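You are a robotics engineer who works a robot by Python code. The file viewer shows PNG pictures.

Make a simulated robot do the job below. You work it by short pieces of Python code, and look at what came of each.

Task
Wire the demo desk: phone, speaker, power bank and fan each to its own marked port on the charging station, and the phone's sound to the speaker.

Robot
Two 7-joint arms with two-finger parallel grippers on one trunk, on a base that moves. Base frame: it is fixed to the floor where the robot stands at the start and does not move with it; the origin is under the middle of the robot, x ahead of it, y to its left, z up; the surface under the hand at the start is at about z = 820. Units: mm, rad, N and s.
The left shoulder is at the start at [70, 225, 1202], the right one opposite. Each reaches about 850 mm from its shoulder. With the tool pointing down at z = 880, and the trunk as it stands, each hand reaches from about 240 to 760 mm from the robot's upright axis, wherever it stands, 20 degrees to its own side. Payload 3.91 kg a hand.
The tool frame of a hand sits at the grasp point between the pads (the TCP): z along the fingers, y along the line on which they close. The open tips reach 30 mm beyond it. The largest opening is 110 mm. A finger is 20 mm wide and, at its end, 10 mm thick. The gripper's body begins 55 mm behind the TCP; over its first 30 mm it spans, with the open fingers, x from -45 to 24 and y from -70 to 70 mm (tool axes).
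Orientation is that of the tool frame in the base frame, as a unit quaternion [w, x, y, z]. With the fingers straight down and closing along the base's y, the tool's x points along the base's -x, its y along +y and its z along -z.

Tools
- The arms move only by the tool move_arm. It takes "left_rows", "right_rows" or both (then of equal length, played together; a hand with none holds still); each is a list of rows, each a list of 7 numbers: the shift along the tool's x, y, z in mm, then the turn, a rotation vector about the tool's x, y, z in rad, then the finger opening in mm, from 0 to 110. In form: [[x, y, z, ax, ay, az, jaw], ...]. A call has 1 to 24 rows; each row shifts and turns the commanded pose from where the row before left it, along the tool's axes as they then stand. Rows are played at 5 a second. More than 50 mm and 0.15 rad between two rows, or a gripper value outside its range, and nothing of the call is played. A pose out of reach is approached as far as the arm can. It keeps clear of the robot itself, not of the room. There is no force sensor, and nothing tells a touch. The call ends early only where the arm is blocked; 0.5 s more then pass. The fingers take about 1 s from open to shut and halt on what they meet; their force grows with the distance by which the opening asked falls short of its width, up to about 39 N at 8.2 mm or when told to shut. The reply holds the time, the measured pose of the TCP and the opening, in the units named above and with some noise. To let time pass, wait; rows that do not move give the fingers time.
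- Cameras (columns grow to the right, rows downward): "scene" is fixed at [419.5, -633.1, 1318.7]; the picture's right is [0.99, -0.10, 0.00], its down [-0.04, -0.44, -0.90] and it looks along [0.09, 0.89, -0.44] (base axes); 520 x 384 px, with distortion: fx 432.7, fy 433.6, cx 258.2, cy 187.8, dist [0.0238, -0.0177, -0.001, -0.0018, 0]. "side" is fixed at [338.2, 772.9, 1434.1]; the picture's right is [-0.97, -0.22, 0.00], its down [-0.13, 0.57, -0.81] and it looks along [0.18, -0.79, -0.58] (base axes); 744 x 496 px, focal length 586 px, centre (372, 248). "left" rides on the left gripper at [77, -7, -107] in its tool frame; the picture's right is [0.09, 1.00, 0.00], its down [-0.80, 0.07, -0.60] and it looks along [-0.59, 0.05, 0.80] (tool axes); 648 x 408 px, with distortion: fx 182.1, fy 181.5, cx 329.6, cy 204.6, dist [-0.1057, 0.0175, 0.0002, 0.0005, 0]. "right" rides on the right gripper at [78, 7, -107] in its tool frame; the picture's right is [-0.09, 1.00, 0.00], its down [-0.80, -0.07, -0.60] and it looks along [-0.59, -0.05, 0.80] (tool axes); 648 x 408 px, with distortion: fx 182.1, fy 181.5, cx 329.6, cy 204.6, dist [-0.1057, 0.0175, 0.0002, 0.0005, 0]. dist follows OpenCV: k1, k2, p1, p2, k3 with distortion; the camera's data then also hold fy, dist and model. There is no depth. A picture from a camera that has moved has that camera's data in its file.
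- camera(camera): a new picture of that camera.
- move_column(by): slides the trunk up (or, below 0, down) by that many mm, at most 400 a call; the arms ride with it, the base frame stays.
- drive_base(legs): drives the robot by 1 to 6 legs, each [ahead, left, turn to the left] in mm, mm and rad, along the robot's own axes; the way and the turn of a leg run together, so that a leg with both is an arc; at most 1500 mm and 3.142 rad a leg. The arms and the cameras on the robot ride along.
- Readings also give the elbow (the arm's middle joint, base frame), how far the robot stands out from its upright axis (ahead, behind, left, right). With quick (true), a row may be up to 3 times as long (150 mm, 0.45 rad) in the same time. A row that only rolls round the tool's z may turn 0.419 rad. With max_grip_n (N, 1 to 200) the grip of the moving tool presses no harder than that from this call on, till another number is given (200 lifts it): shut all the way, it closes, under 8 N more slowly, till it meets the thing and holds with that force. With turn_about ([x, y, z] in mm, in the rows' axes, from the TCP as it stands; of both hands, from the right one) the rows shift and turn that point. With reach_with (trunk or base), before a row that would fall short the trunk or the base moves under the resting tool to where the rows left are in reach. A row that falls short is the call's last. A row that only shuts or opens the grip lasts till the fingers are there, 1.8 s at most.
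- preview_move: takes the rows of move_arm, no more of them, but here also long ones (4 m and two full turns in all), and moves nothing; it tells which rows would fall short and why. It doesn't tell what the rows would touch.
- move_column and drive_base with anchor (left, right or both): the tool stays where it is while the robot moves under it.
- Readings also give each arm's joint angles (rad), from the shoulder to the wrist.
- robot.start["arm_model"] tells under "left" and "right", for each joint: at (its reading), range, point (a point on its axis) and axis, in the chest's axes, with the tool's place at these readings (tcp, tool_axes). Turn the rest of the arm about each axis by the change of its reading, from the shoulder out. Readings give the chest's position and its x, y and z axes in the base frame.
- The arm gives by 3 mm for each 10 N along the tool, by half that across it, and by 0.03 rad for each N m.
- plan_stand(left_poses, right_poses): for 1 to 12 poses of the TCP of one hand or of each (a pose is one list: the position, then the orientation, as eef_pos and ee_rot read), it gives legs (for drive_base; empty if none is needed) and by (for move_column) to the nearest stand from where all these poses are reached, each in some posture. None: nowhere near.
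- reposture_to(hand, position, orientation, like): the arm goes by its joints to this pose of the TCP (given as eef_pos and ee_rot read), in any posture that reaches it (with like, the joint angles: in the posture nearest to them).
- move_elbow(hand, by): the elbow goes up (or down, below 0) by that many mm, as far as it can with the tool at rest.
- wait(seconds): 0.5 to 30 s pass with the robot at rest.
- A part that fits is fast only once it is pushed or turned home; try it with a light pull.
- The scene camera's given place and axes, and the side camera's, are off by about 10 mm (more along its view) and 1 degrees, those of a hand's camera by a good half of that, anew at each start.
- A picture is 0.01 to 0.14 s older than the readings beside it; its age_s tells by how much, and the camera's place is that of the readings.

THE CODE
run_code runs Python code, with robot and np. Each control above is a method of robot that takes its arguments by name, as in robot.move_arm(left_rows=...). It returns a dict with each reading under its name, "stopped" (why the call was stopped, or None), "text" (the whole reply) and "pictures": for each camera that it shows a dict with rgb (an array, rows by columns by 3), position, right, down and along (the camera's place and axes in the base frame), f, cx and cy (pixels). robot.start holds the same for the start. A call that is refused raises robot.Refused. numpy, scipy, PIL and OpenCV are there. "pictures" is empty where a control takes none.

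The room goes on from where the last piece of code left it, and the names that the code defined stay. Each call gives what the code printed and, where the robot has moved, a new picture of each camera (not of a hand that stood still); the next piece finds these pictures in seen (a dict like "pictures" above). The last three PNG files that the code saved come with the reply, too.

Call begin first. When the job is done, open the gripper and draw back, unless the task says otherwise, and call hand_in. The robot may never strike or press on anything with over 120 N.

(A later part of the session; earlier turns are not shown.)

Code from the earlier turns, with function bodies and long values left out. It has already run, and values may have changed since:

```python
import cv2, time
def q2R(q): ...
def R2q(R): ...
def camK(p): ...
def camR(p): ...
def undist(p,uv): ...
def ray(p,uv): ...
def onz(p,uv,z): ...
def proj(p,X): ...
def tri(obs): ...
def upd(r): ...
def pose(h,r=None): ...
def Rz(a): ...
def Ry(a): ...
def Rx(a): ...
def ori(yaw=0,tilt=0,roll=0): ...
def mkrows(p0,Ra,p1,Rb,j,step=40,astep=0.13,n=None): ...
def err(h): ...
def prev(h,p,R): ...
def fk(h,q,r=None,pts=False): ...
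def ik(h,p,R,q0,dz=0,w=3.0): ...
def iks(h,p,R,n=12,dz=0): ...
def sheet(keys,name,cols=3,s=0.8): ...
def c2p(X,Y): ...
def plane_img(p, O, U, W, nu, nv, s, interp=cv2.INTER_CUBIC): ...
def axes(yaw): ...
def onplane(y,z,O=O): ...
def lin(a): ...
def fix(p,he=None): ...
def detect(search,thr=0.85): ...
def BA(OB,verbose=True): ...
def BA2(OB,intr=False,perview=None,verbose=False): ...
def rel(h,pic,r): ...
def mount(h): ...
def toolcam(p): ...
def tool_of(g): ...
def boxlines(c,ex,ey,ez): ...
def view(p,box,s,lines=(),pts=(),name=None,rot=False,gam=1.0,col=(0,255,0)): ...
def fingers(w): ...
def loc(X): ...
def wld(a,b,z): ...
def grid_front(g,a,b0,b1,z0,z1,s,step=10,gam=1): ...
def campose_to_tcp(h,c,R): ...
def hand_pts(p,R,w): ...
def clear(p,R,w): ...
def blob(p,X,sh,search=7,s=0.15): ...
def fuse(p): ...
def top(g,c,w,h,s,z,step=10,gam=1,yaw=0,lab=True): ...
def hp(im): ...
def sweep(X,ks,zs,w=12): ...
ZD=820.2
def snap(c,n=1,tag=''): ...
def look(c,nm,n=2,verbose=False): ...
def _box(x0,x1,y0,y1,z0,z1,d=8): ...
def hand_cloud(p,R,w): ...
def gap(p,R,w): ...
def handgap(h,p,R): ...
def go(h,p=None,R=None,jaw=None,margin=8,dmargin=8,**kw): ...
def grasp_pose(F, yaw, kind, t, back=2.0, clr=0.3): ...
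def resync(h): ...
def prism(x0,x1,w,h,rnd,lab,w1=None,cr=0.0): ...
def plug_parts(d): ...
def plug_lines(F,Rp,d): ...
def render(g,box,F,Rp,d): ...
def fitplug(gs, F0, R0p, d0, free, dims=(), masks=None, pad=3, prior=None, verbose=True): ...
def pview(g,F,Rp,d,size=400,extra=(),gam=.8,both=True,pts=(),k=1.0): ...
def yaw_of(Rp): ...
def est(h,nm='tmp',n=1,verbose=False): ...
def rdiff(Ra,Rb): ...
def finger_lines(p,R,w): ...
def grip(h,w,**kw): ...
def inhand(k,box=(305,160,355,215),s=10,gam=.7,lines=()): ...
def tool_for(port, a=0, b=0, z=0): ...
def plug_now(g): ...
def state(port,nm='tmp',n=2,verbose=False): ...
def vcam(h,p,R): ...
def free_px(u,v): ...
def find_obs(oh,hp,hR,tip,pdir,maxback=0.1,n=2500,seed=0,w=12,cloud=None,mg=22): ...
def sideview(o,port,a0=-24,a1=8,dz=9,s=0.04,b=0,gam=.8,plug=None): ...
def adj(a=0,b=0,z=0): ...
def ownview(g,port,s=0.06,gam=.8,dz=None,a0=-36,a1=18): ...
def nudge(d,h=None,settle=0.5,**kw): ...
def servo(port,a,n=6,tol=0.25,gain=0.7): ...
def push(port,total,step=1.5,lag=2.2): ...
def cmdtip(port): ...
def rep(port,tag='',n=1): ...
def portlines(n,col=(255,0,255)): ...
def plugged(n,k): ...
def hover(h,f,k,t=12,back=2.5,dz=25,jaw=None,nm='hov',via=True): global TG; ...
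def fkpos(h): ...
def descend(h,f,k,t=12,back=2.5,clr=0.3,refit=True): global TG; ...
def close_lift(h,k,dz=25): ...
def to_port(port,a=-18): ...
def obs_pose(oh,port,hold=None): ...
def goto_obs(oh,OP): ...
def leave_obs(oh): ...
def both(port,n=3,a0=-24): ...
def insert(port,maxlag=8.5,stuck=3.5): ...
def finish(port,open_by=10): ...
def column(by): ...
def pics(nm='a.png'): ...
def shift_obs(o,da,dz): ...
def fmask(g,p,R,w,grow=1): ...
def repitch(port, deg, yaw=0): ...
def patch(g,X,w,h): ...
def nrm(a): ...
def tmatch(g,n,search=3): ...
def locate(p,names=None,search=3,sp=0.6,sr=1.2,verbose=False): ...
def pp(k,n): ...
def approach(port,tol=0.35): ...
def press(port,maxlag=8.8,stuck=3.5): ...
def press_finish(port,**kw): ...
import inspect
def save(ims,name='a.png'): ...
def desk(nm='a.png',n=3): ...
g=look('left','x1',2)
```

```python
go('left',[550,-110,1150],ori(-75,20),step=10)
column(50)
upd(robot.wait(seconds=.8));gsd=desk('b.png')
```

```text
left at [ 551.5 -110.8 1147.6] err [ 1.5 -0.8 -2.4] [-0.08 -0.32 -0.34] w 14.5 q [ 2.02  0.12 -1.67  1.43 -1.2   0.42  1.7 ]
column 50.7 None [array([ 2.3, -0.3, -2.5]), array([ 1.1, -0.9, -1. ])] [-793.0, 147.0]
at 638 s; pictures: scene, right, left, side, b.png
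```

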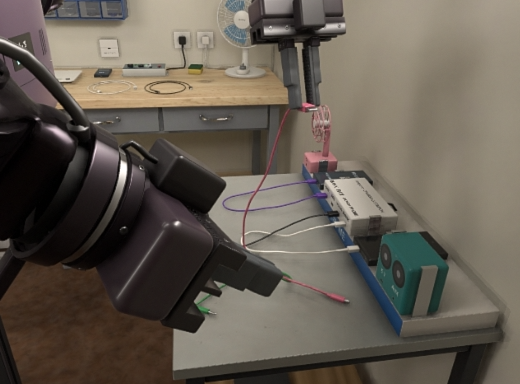

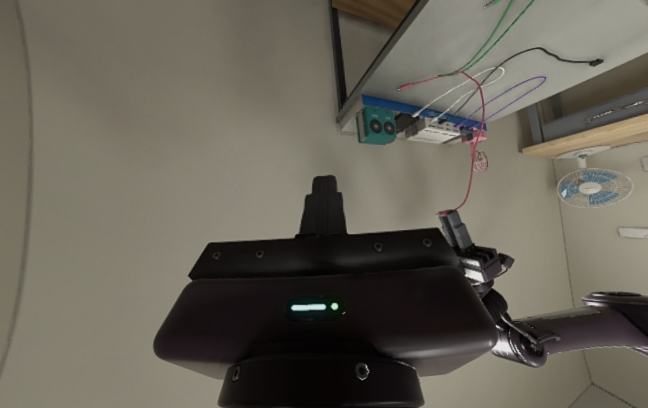

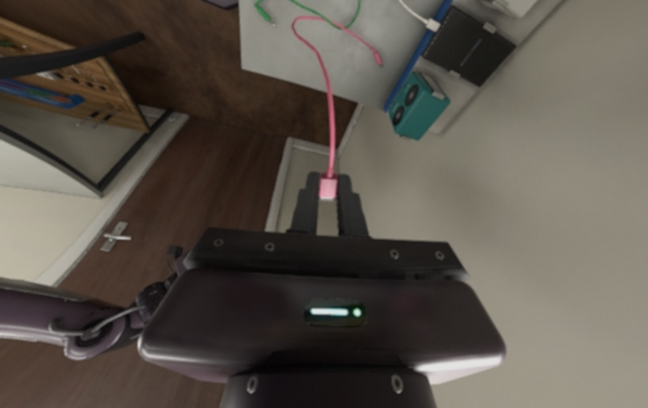

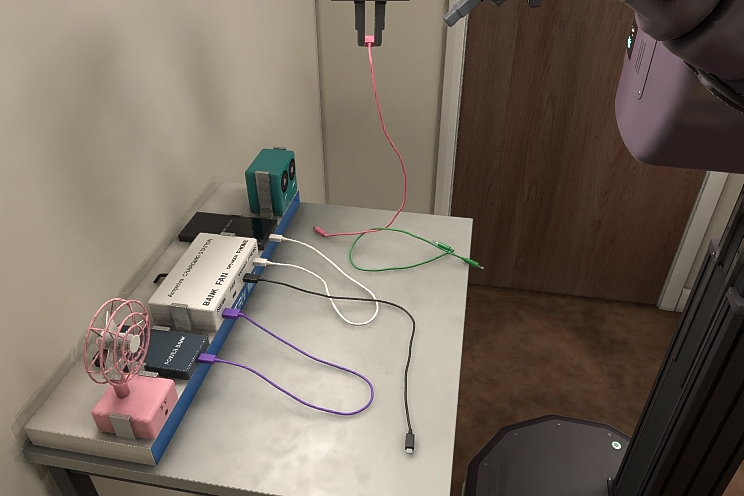

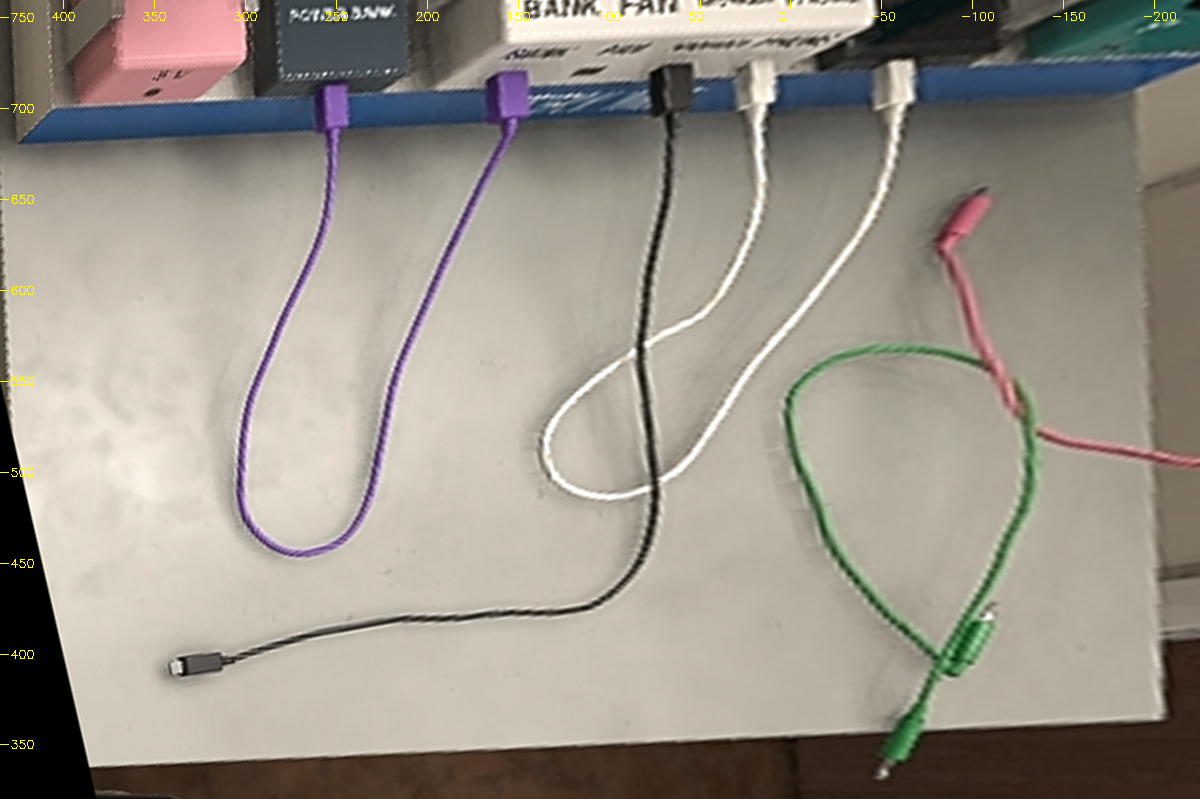

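```python
go('left',[565,-90,1205],ori(-75,22),step=10)
column(65)
upd(robot.wait(seconds=.8));gsd=desk('b.png')
```

```text
left at [ 568.4  -89.9 1203.5] err [ 3.4  0.1 -1.5] [-0.05 -0.52 -0.16] w 14.5 q [ 2.02  0.19 -1.69  1.45 -1.17  0.43  1.66]
column 61.6 None [array([ 2.5, -2. , -2.6]), array([ 2.2, -0.6, -1.4])] [-858.0, 82.0]
at 642 s; pictures: scene, right, left, side, b.png
```

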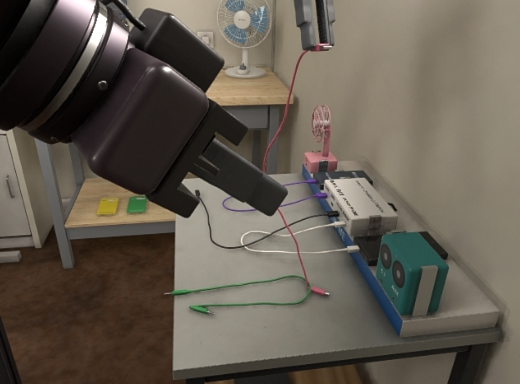

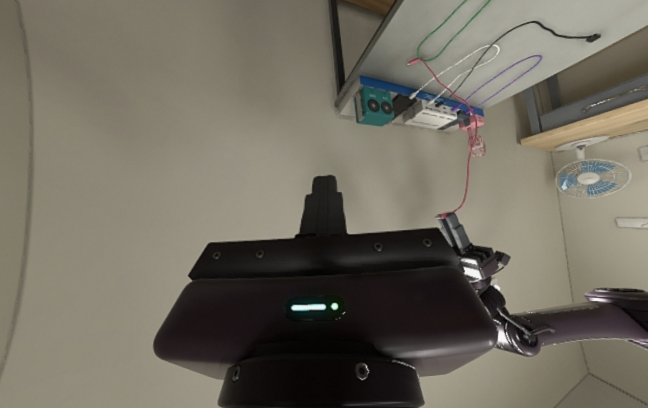

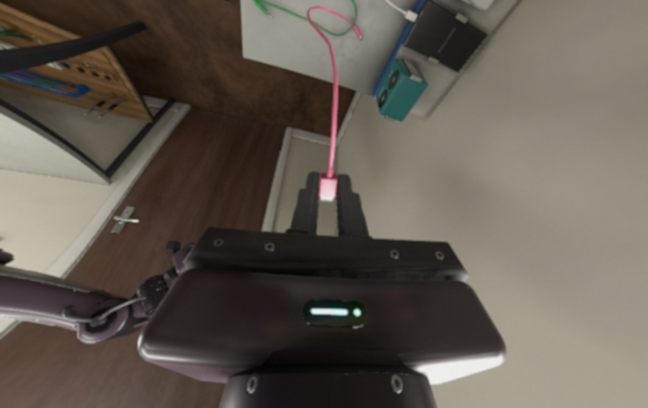

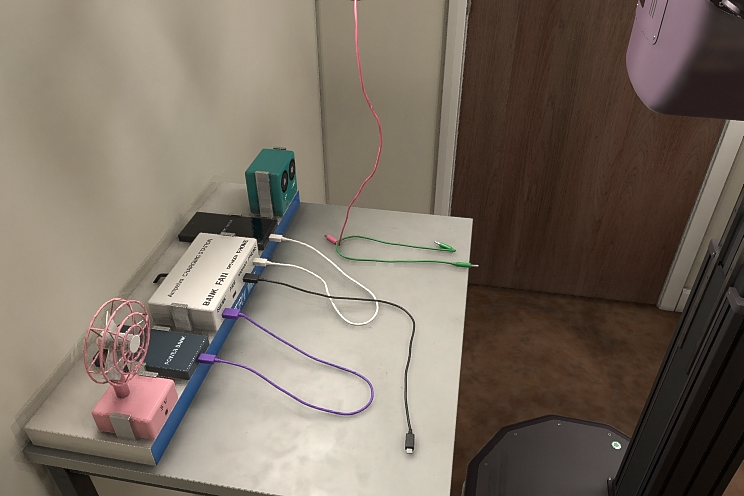

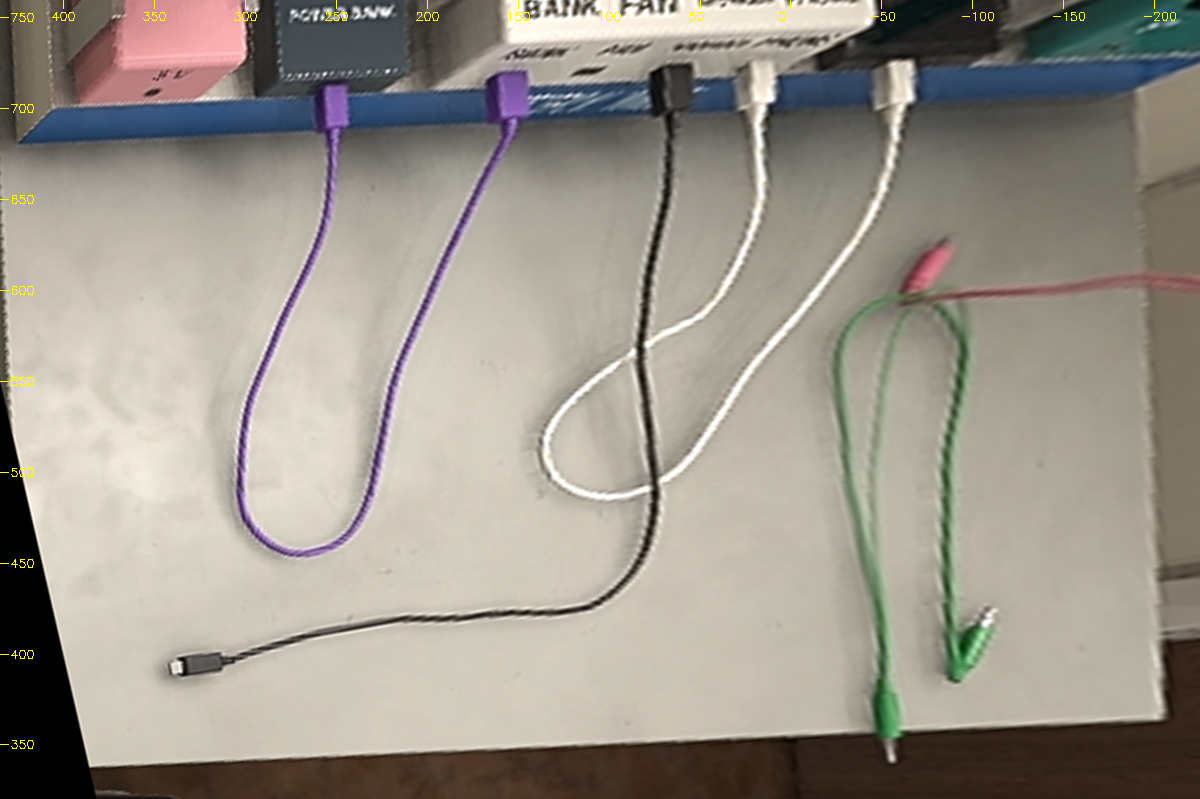

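```python
upd(robot.wait(seconds=1.5));gsd=desk('b.png')
scv=fuse(snap('scene',3,'scn'))
save([cv2.resize(scv['rgb'][255:325,270:345].astype(np.uint8),None,fx=9,fy=9,interpolation=cv2.INTER_CUBIC),cv2.resize(gsd['rgb'][205:275,305:380].astype(np.uint8),None,fx=9,fy=9,interpolation=cv2.INTER_CUBIC)])
```

```text
at 645 s; pictures: scene, side, b.png, a.png
```

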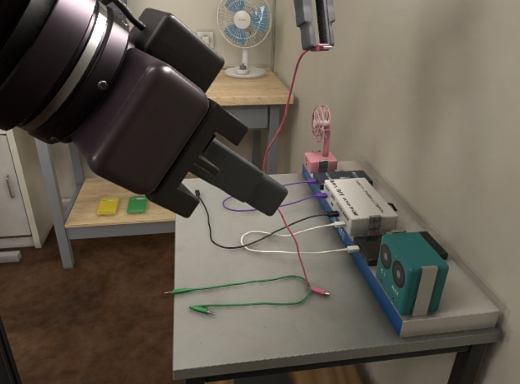

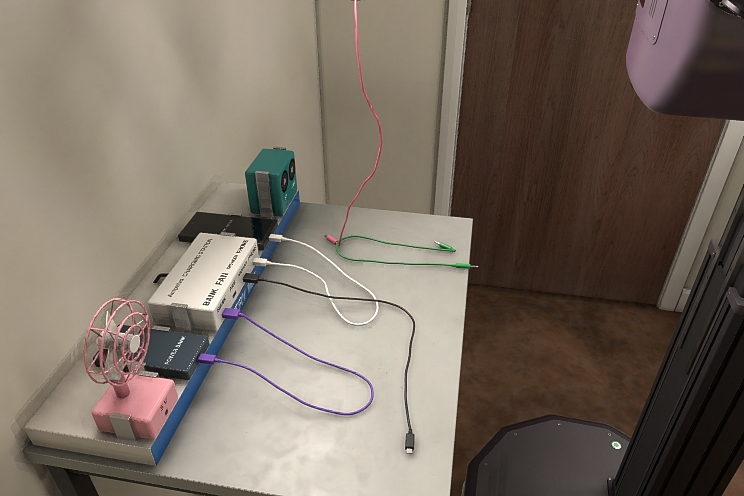

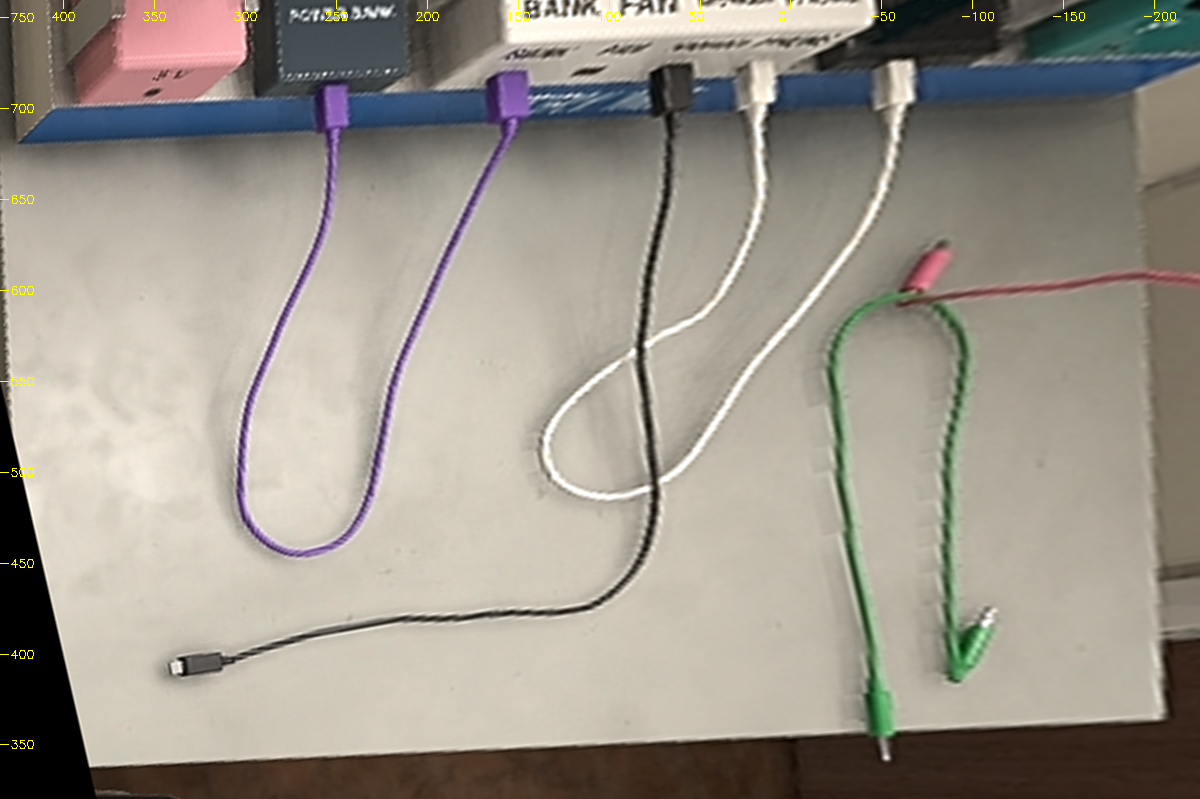

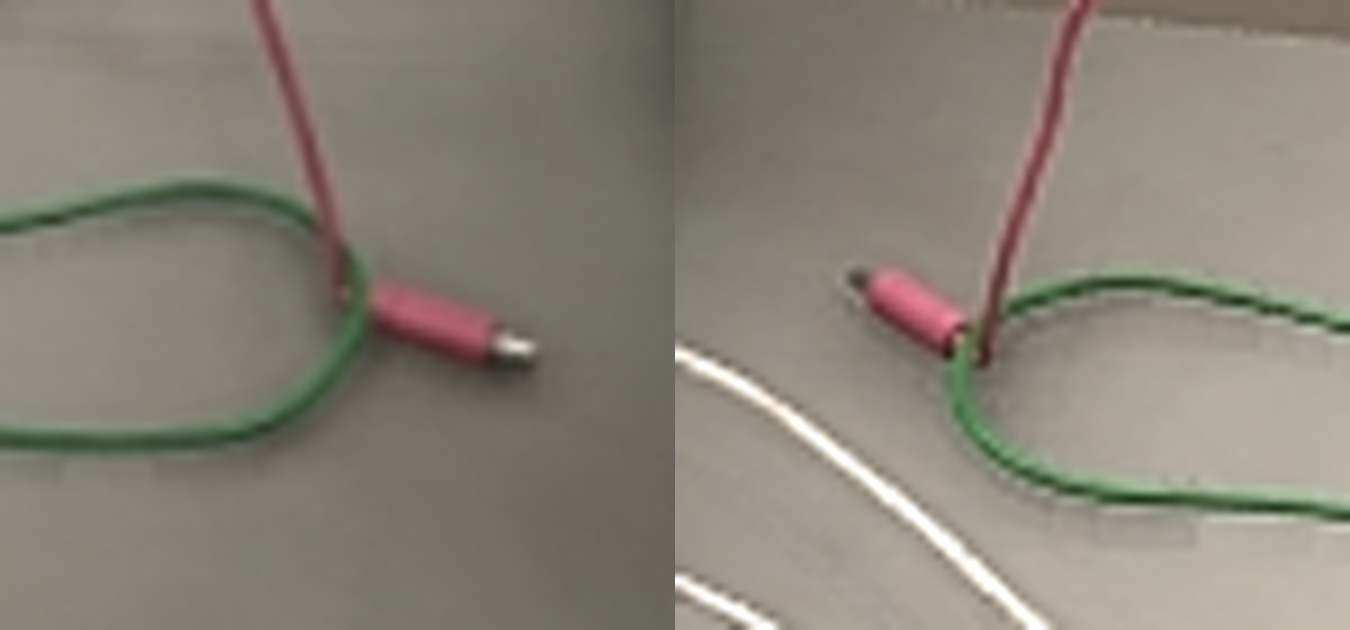

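```python
go('left',[585,-80,1290],ori(-75,28),step=8)
column(60)
upd(robot.wait(seconds=1.5));gsd=desk('b.png')
```

```text
left at [ 587.9  -81.6 1287.9] err [ 2.9 -1.6 -2.1] [-0.12 -0.26 -0.2 ] w 14.3 q [ 2.01  0.27 -1.66  1.44 -1.12  0.44  1.62]
column 61.6 None [array([ 4., -2., -3.]), array([ 1.7, -0.8, -1.4])] [-918.0, 22.0]
at 650 s; pictures: scene, right, left, side, b.png
```

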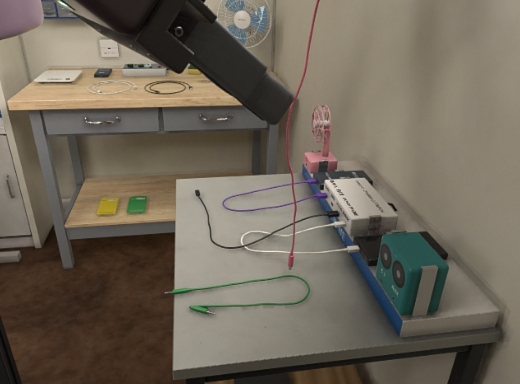

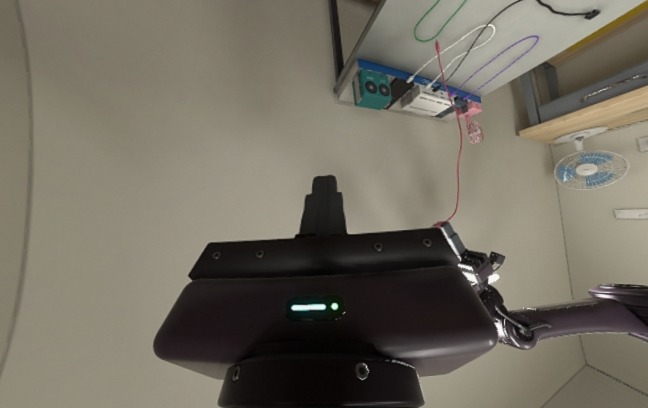

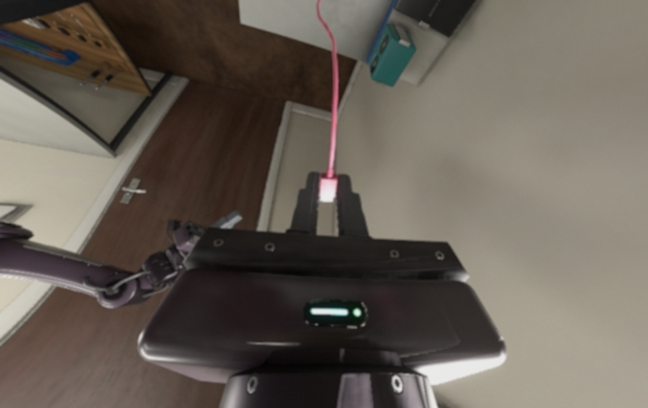

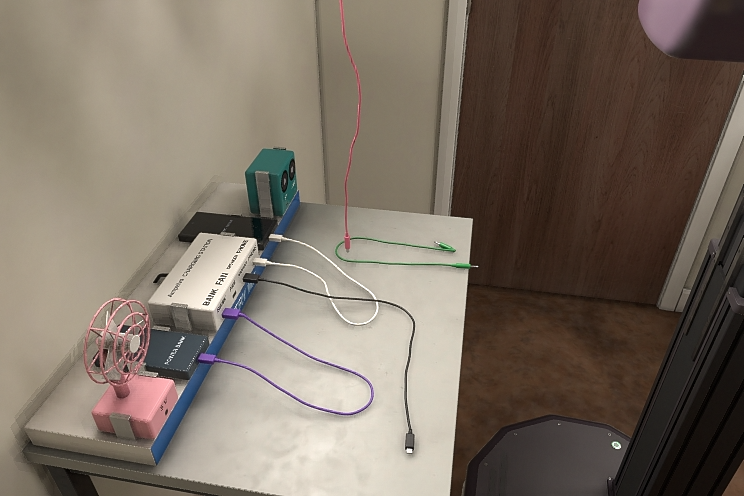

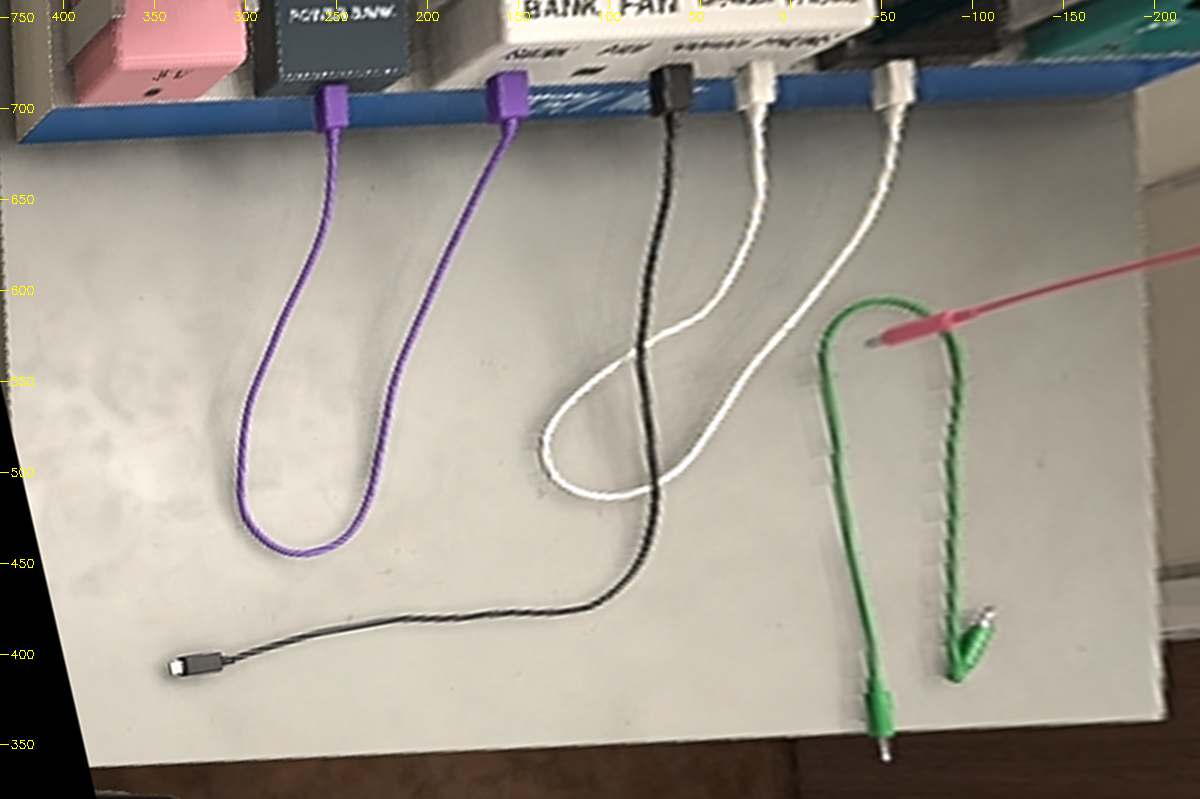

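```python
column(18)
go('left',[575,-70,1392],ori(-80,32),step=10)
go('left',[555,100,1392],ori(-100,32),step=20)
go('left',[545,285,1392],ori(-120,32),step=15)
upd(robot.wait(seconds=2))
```

```text
column 19.4 None [array([ 2.4, -1.1, -2.1]), array([2.1, 1. , 0.7])] [-936.0, 4.0]
left at [ 577.5  -71.3 1391.2] err [ 2.5 -1.3 -0.8] [-0.03 -0.34 -0.28] w 14.3 q [ 2.02  0.36 -1.63  1.51 -1.09  0.49  1.56]
left at [ 556.8   98.7 1389.6] err [ 1.8 -1.3 -2.4] [ 0.2  -0.03 -0.04] w 14.2 q [ 2.13  0.71 -1.79  1.59 -1.26  0.82  0.91]
Traceback (most recent call last):
  File "code108", line 4, in <module>
    go('left',[545,285,1392],ori(-120,32),step=15)
    ~~^^^^^^^^^^^^^^^^^^^^^^^^^^^^^^^^^^^^^^^^^^^^
  File "code25", line 33, in go
    if t!='every row is in reach': raise RuntimeError(t)
                                   ^^^^^^^^^^^^^^^^^^^^^
RuntimeError: left hand would fall short: row 8 (row 8: joint 3, 5 at its end (1 is at the shoulder); short by 18.0 mm and 0.035 rad; the last pose is in reach with the trunk moved by -50.0 mm; with reach_with the robot looks for a place from which the rows are in reach)
at 656 s; pictures: scene, right, left, side
```

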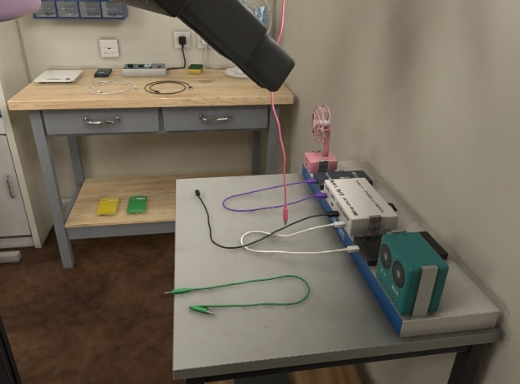

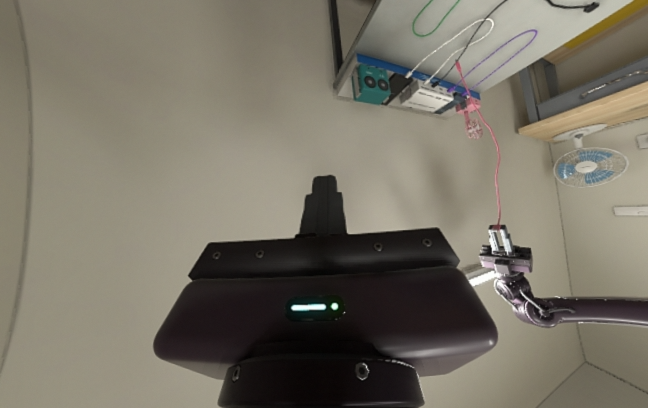

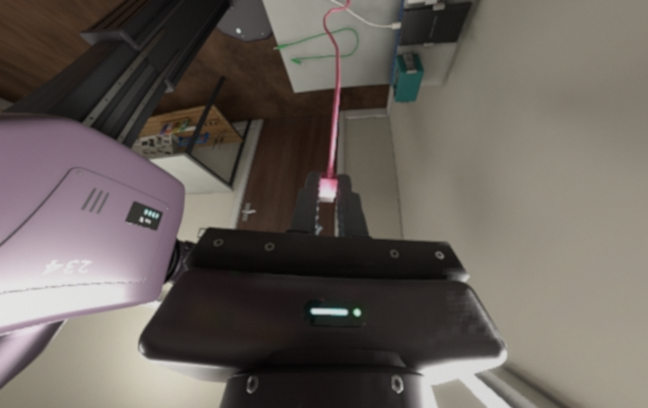

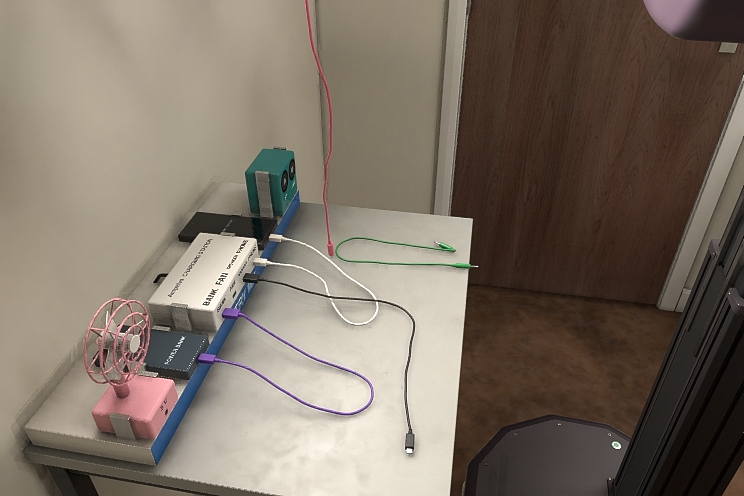

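```python
X=tri([(seen['side'],(331,256)),(seen['scene'],(285,223))]) if False else None
def tri2(obs):
    A=np.zeros((3,3));b=np.zeros(3)
    for g,uv in obs:
        d=ray(g,*uv) if len(inspect.signature(ray).parameters)==3 else ray(g,uv);d=np.array(d).ravel();d=d/np.linalg.norm(d);M=np.eye(3)-np.outer(d,d);A+=M;b+=M@g['position']
    return np.linalg.solve(A,b)
print(tri2([(gsd,(331,256)),(scv,(285,223))]), tri2([(gsd,(409,452)),(scv,(196.5,191))]))
for y,t,z in [(-100,32,1370),(-90,32,1370),(-90,40,1370),(-75,35,1370),(-110,32,1360)]:
    print(y,t,z,prev('left',[570,315,z],ori(y,t))[:120])
```

```text
[553.62  75.78 895.5 ] [377.53 348.37 834.82]
-100 32 1370 every row is in reach
-90 32 1370 every row is in reach
-90 40 1370 every row is in reach
-75 35 1370 every row is in reach
-110 32 1360 every row is in reach
at 660 s; pictures: scene, side
```

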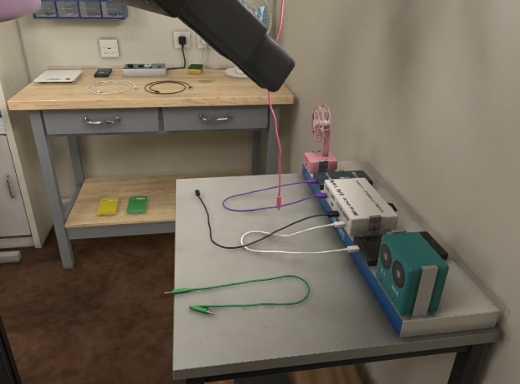

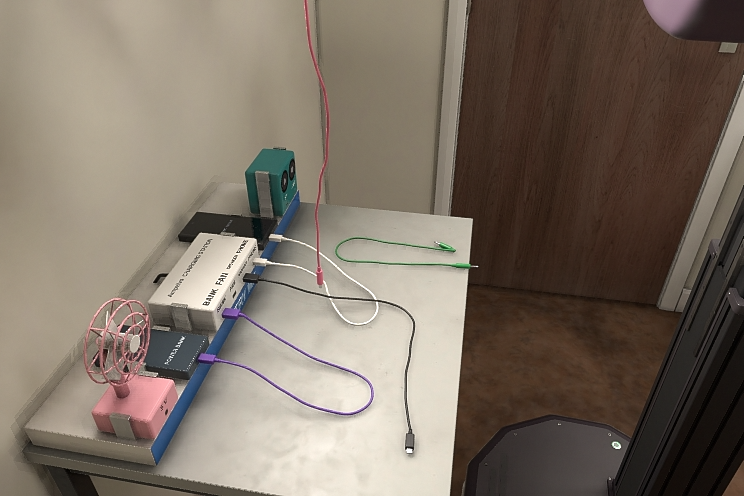

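```python
go('left',[580,300,1368],ori(-105,32),step=8)
upd(robot.wait(seconds=8))
def pinktip():
    a=snap('side')['rgb'];b=snap('scene')['rgb'];return a,b
a,b=pinktip()
```

```text
left at [ 581.3  298.8 1366. ] err [ 1.3 -1.2 -2. ] [-0.06  0.03  0.02] w 14.4 q [ 2.39  0.69 -2.54  1.27 -1.31  1.24  0.16]
at 676 s; pictures: scene, left, side
```

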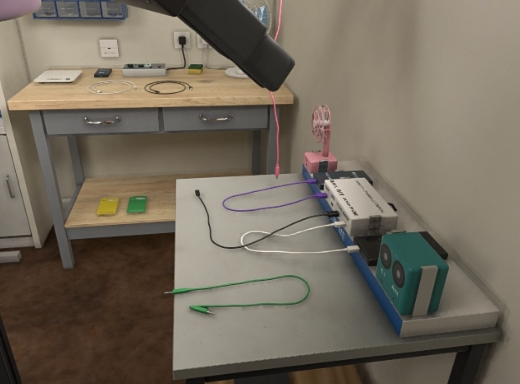

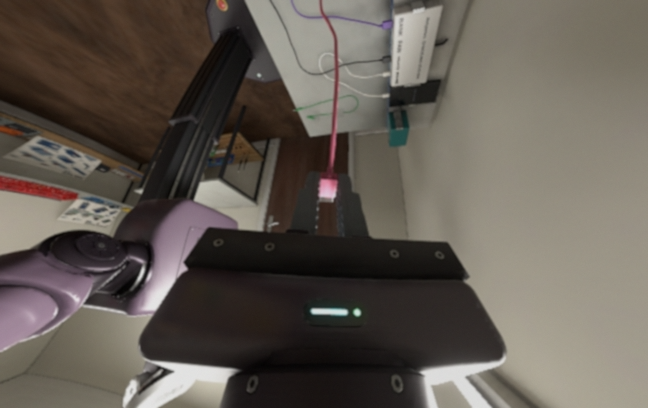

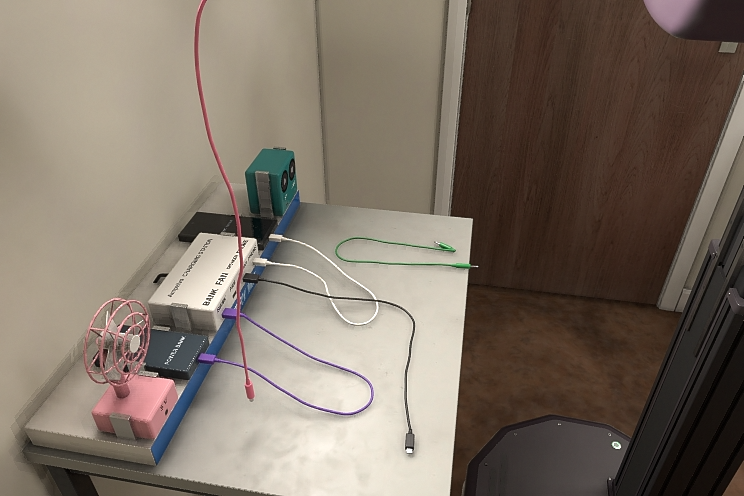

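```python
print(tri2([(gsd,(251,402)),(scv,(276,179))]))
column(-48);upd(robot.wait(seconds=.5))
go('left',[535,305,1290],ori(-110,25),step=10)
column(-30)
upd(robot.wait(seconds=1));gsd=desk('b.png')
```

```text
[575.83 346.02 863.61]
column -48.6 None [array([ 1.1, -1.4, -1.1]), array([1.7, 0.8, 0.4])] [-888.0, 52.0]
left at [ 537.9  302.8 1287.1] err [ 2.9 -2.2 -2.9] [-0.2   0.08 -0.11] w 14.4 q [ 2.48  0.83 -2.51  1.54 -1.31  1.    0.19]
column -29.2 None [array([ 1.6, -2.1, -2. ]), array([1. , 0.1, 1.3])] [-858.0, 82.0]
at 682 s; pictures: scene, right, left, side, b.png
```

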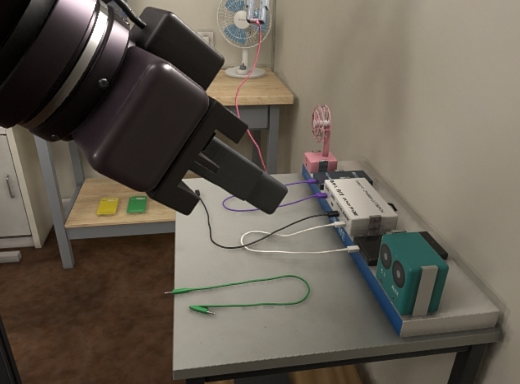

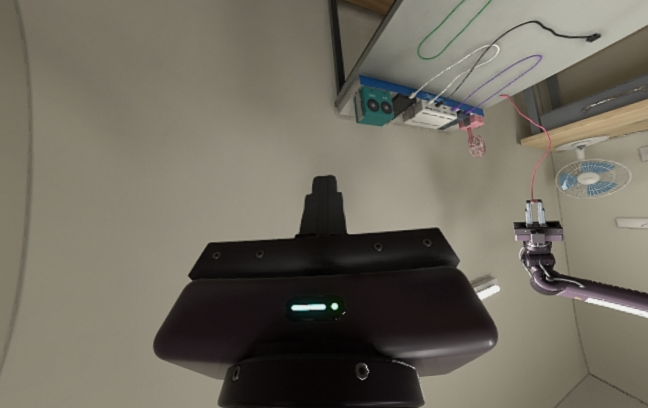

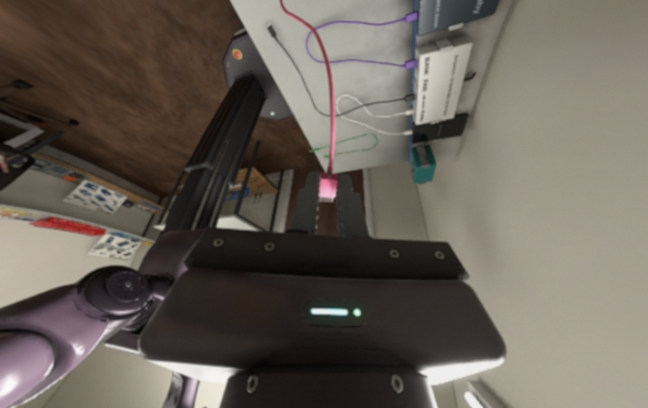

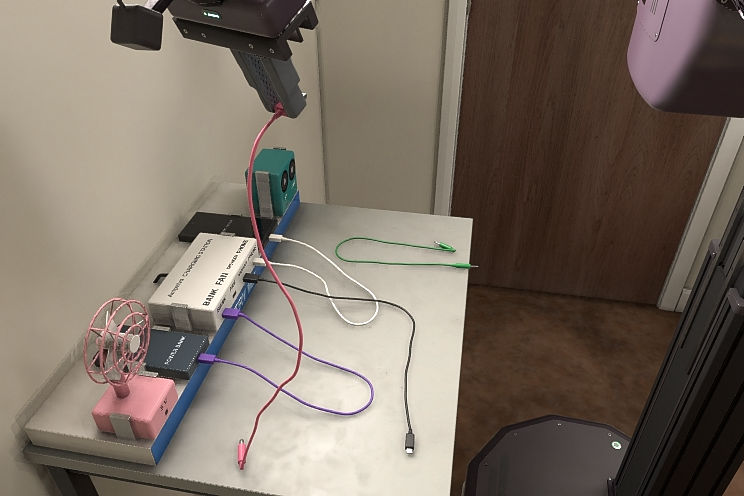

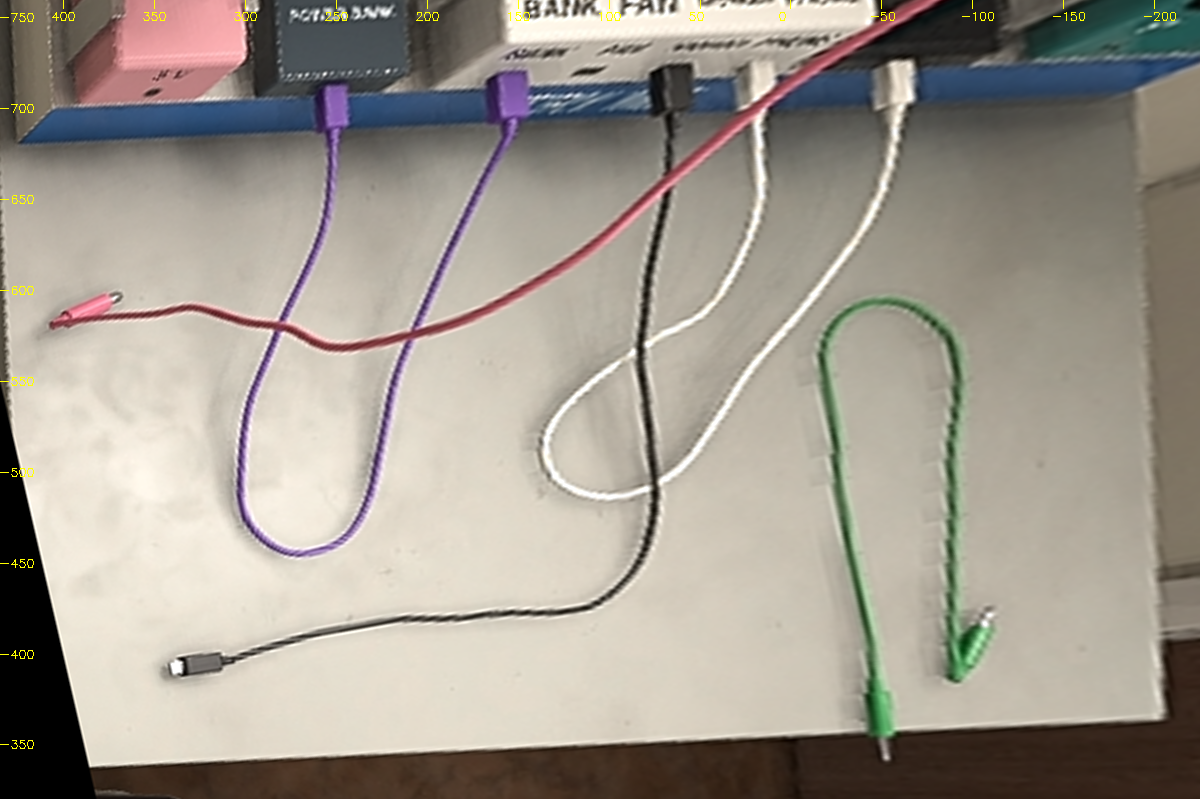

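```python
def trygo(h,cands,**kw):
    for p,R in cands:
        t=prev(h,p,R)
        if t=='every row is in reach': return go(h,p,R,**kw)
        print('no',p,t[:110])
    raise RuntimeError('none')
trygo('left',[([400,250,1225],ori(-110,25)),([400,220,1220],ori(-100,25)),([400,200,1210],ori(-90,25))],step=12)
upd(robot.wait(seconds=1));gsd=desk('b.png')
```

```text
left at [ 401.2  248.  1219.7] err [ 1.2 -2.  -5.3] [-0.12 -0.43 -0.08] w 14.4 q [ 2.6   1.31 -2.33  2.2  -1.4   0.72  0.55]
at 687 s; pictures: scene, left, side, b.png
```

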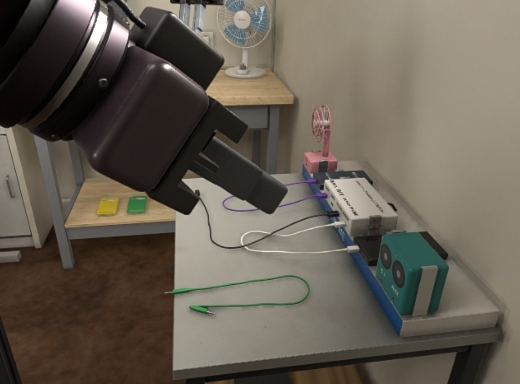

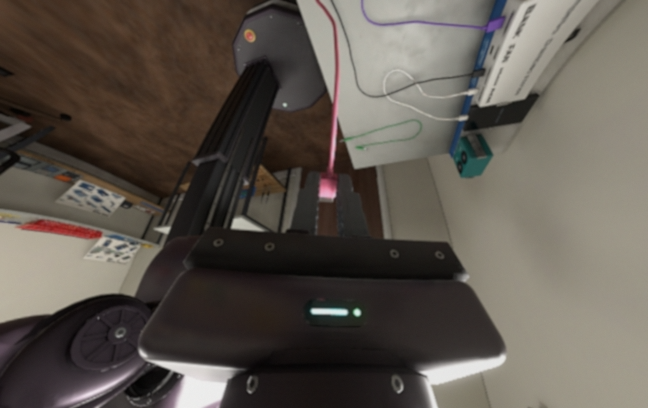

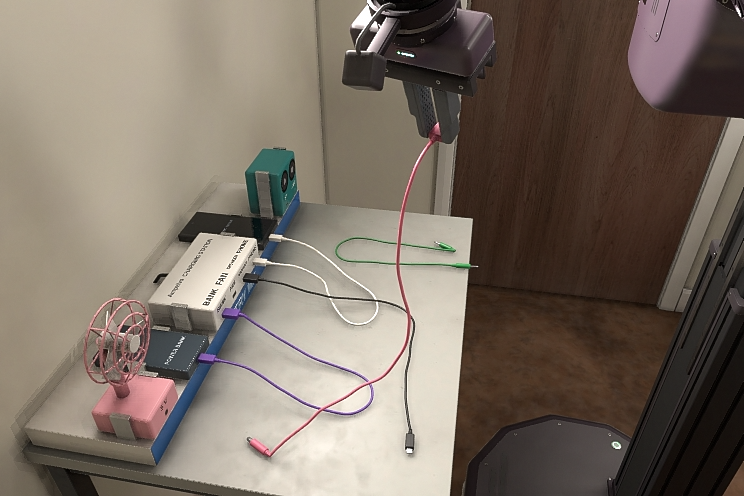

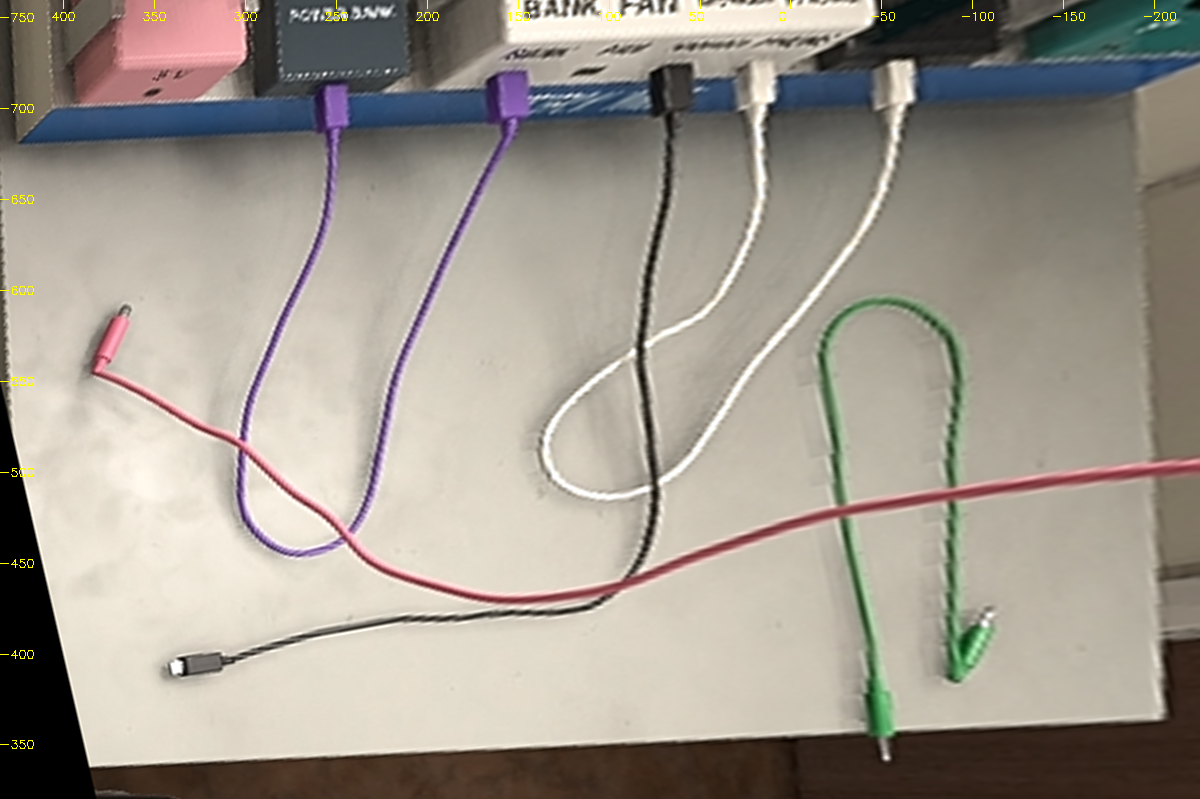

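```python
go('left',[430,180,1195],ori(-90,22),step=15)
column(-80)
go('left',[480,140,1085],ori(-60,15),step=15)
column(-81)
go('left',[570,150,945],ori(0,12),step=15)
upd(robot.wait(seconds=1));gsd=desk('b.png')
```

```text
left at [ 432.   177.5 1191.4] err [ 2.  -2.5 -3.6] [-0.35 -0.02 -0.08] w 14.4 q [ 2.38  1.16 -2.19  2.27 -1.1   0.49  1.18]
column -79.3 None [array([ 3.3, -1.5, -2.4]), array([1.9, 0.5, 1.4])] [-778.0, 162.0]
left at [ 484.5  136.6 1082.3] err [ 4.5 -3.4 -2.7] [-0.2  -0.41 -0.03] w 14.4 q [ 2.22  0.85 -2.13  2.17 -1.03  0.25  1.85]
column -79.7 None [array([ 3. , -2.4, -2.4]), array([ 0.9, -0.1,  1. ])] [-697.0, 243.0]
left at [575.1 146.4 942.1] err [ 5.1 -3.6 -2.9] [ 0.11 -0.17  0.01] w 14.4 q [ 1.98  0.58 -2.1   1.81 -1.12  0.06  2.77]
at 701 s; pictures: scene, right, left, side, b.png
```

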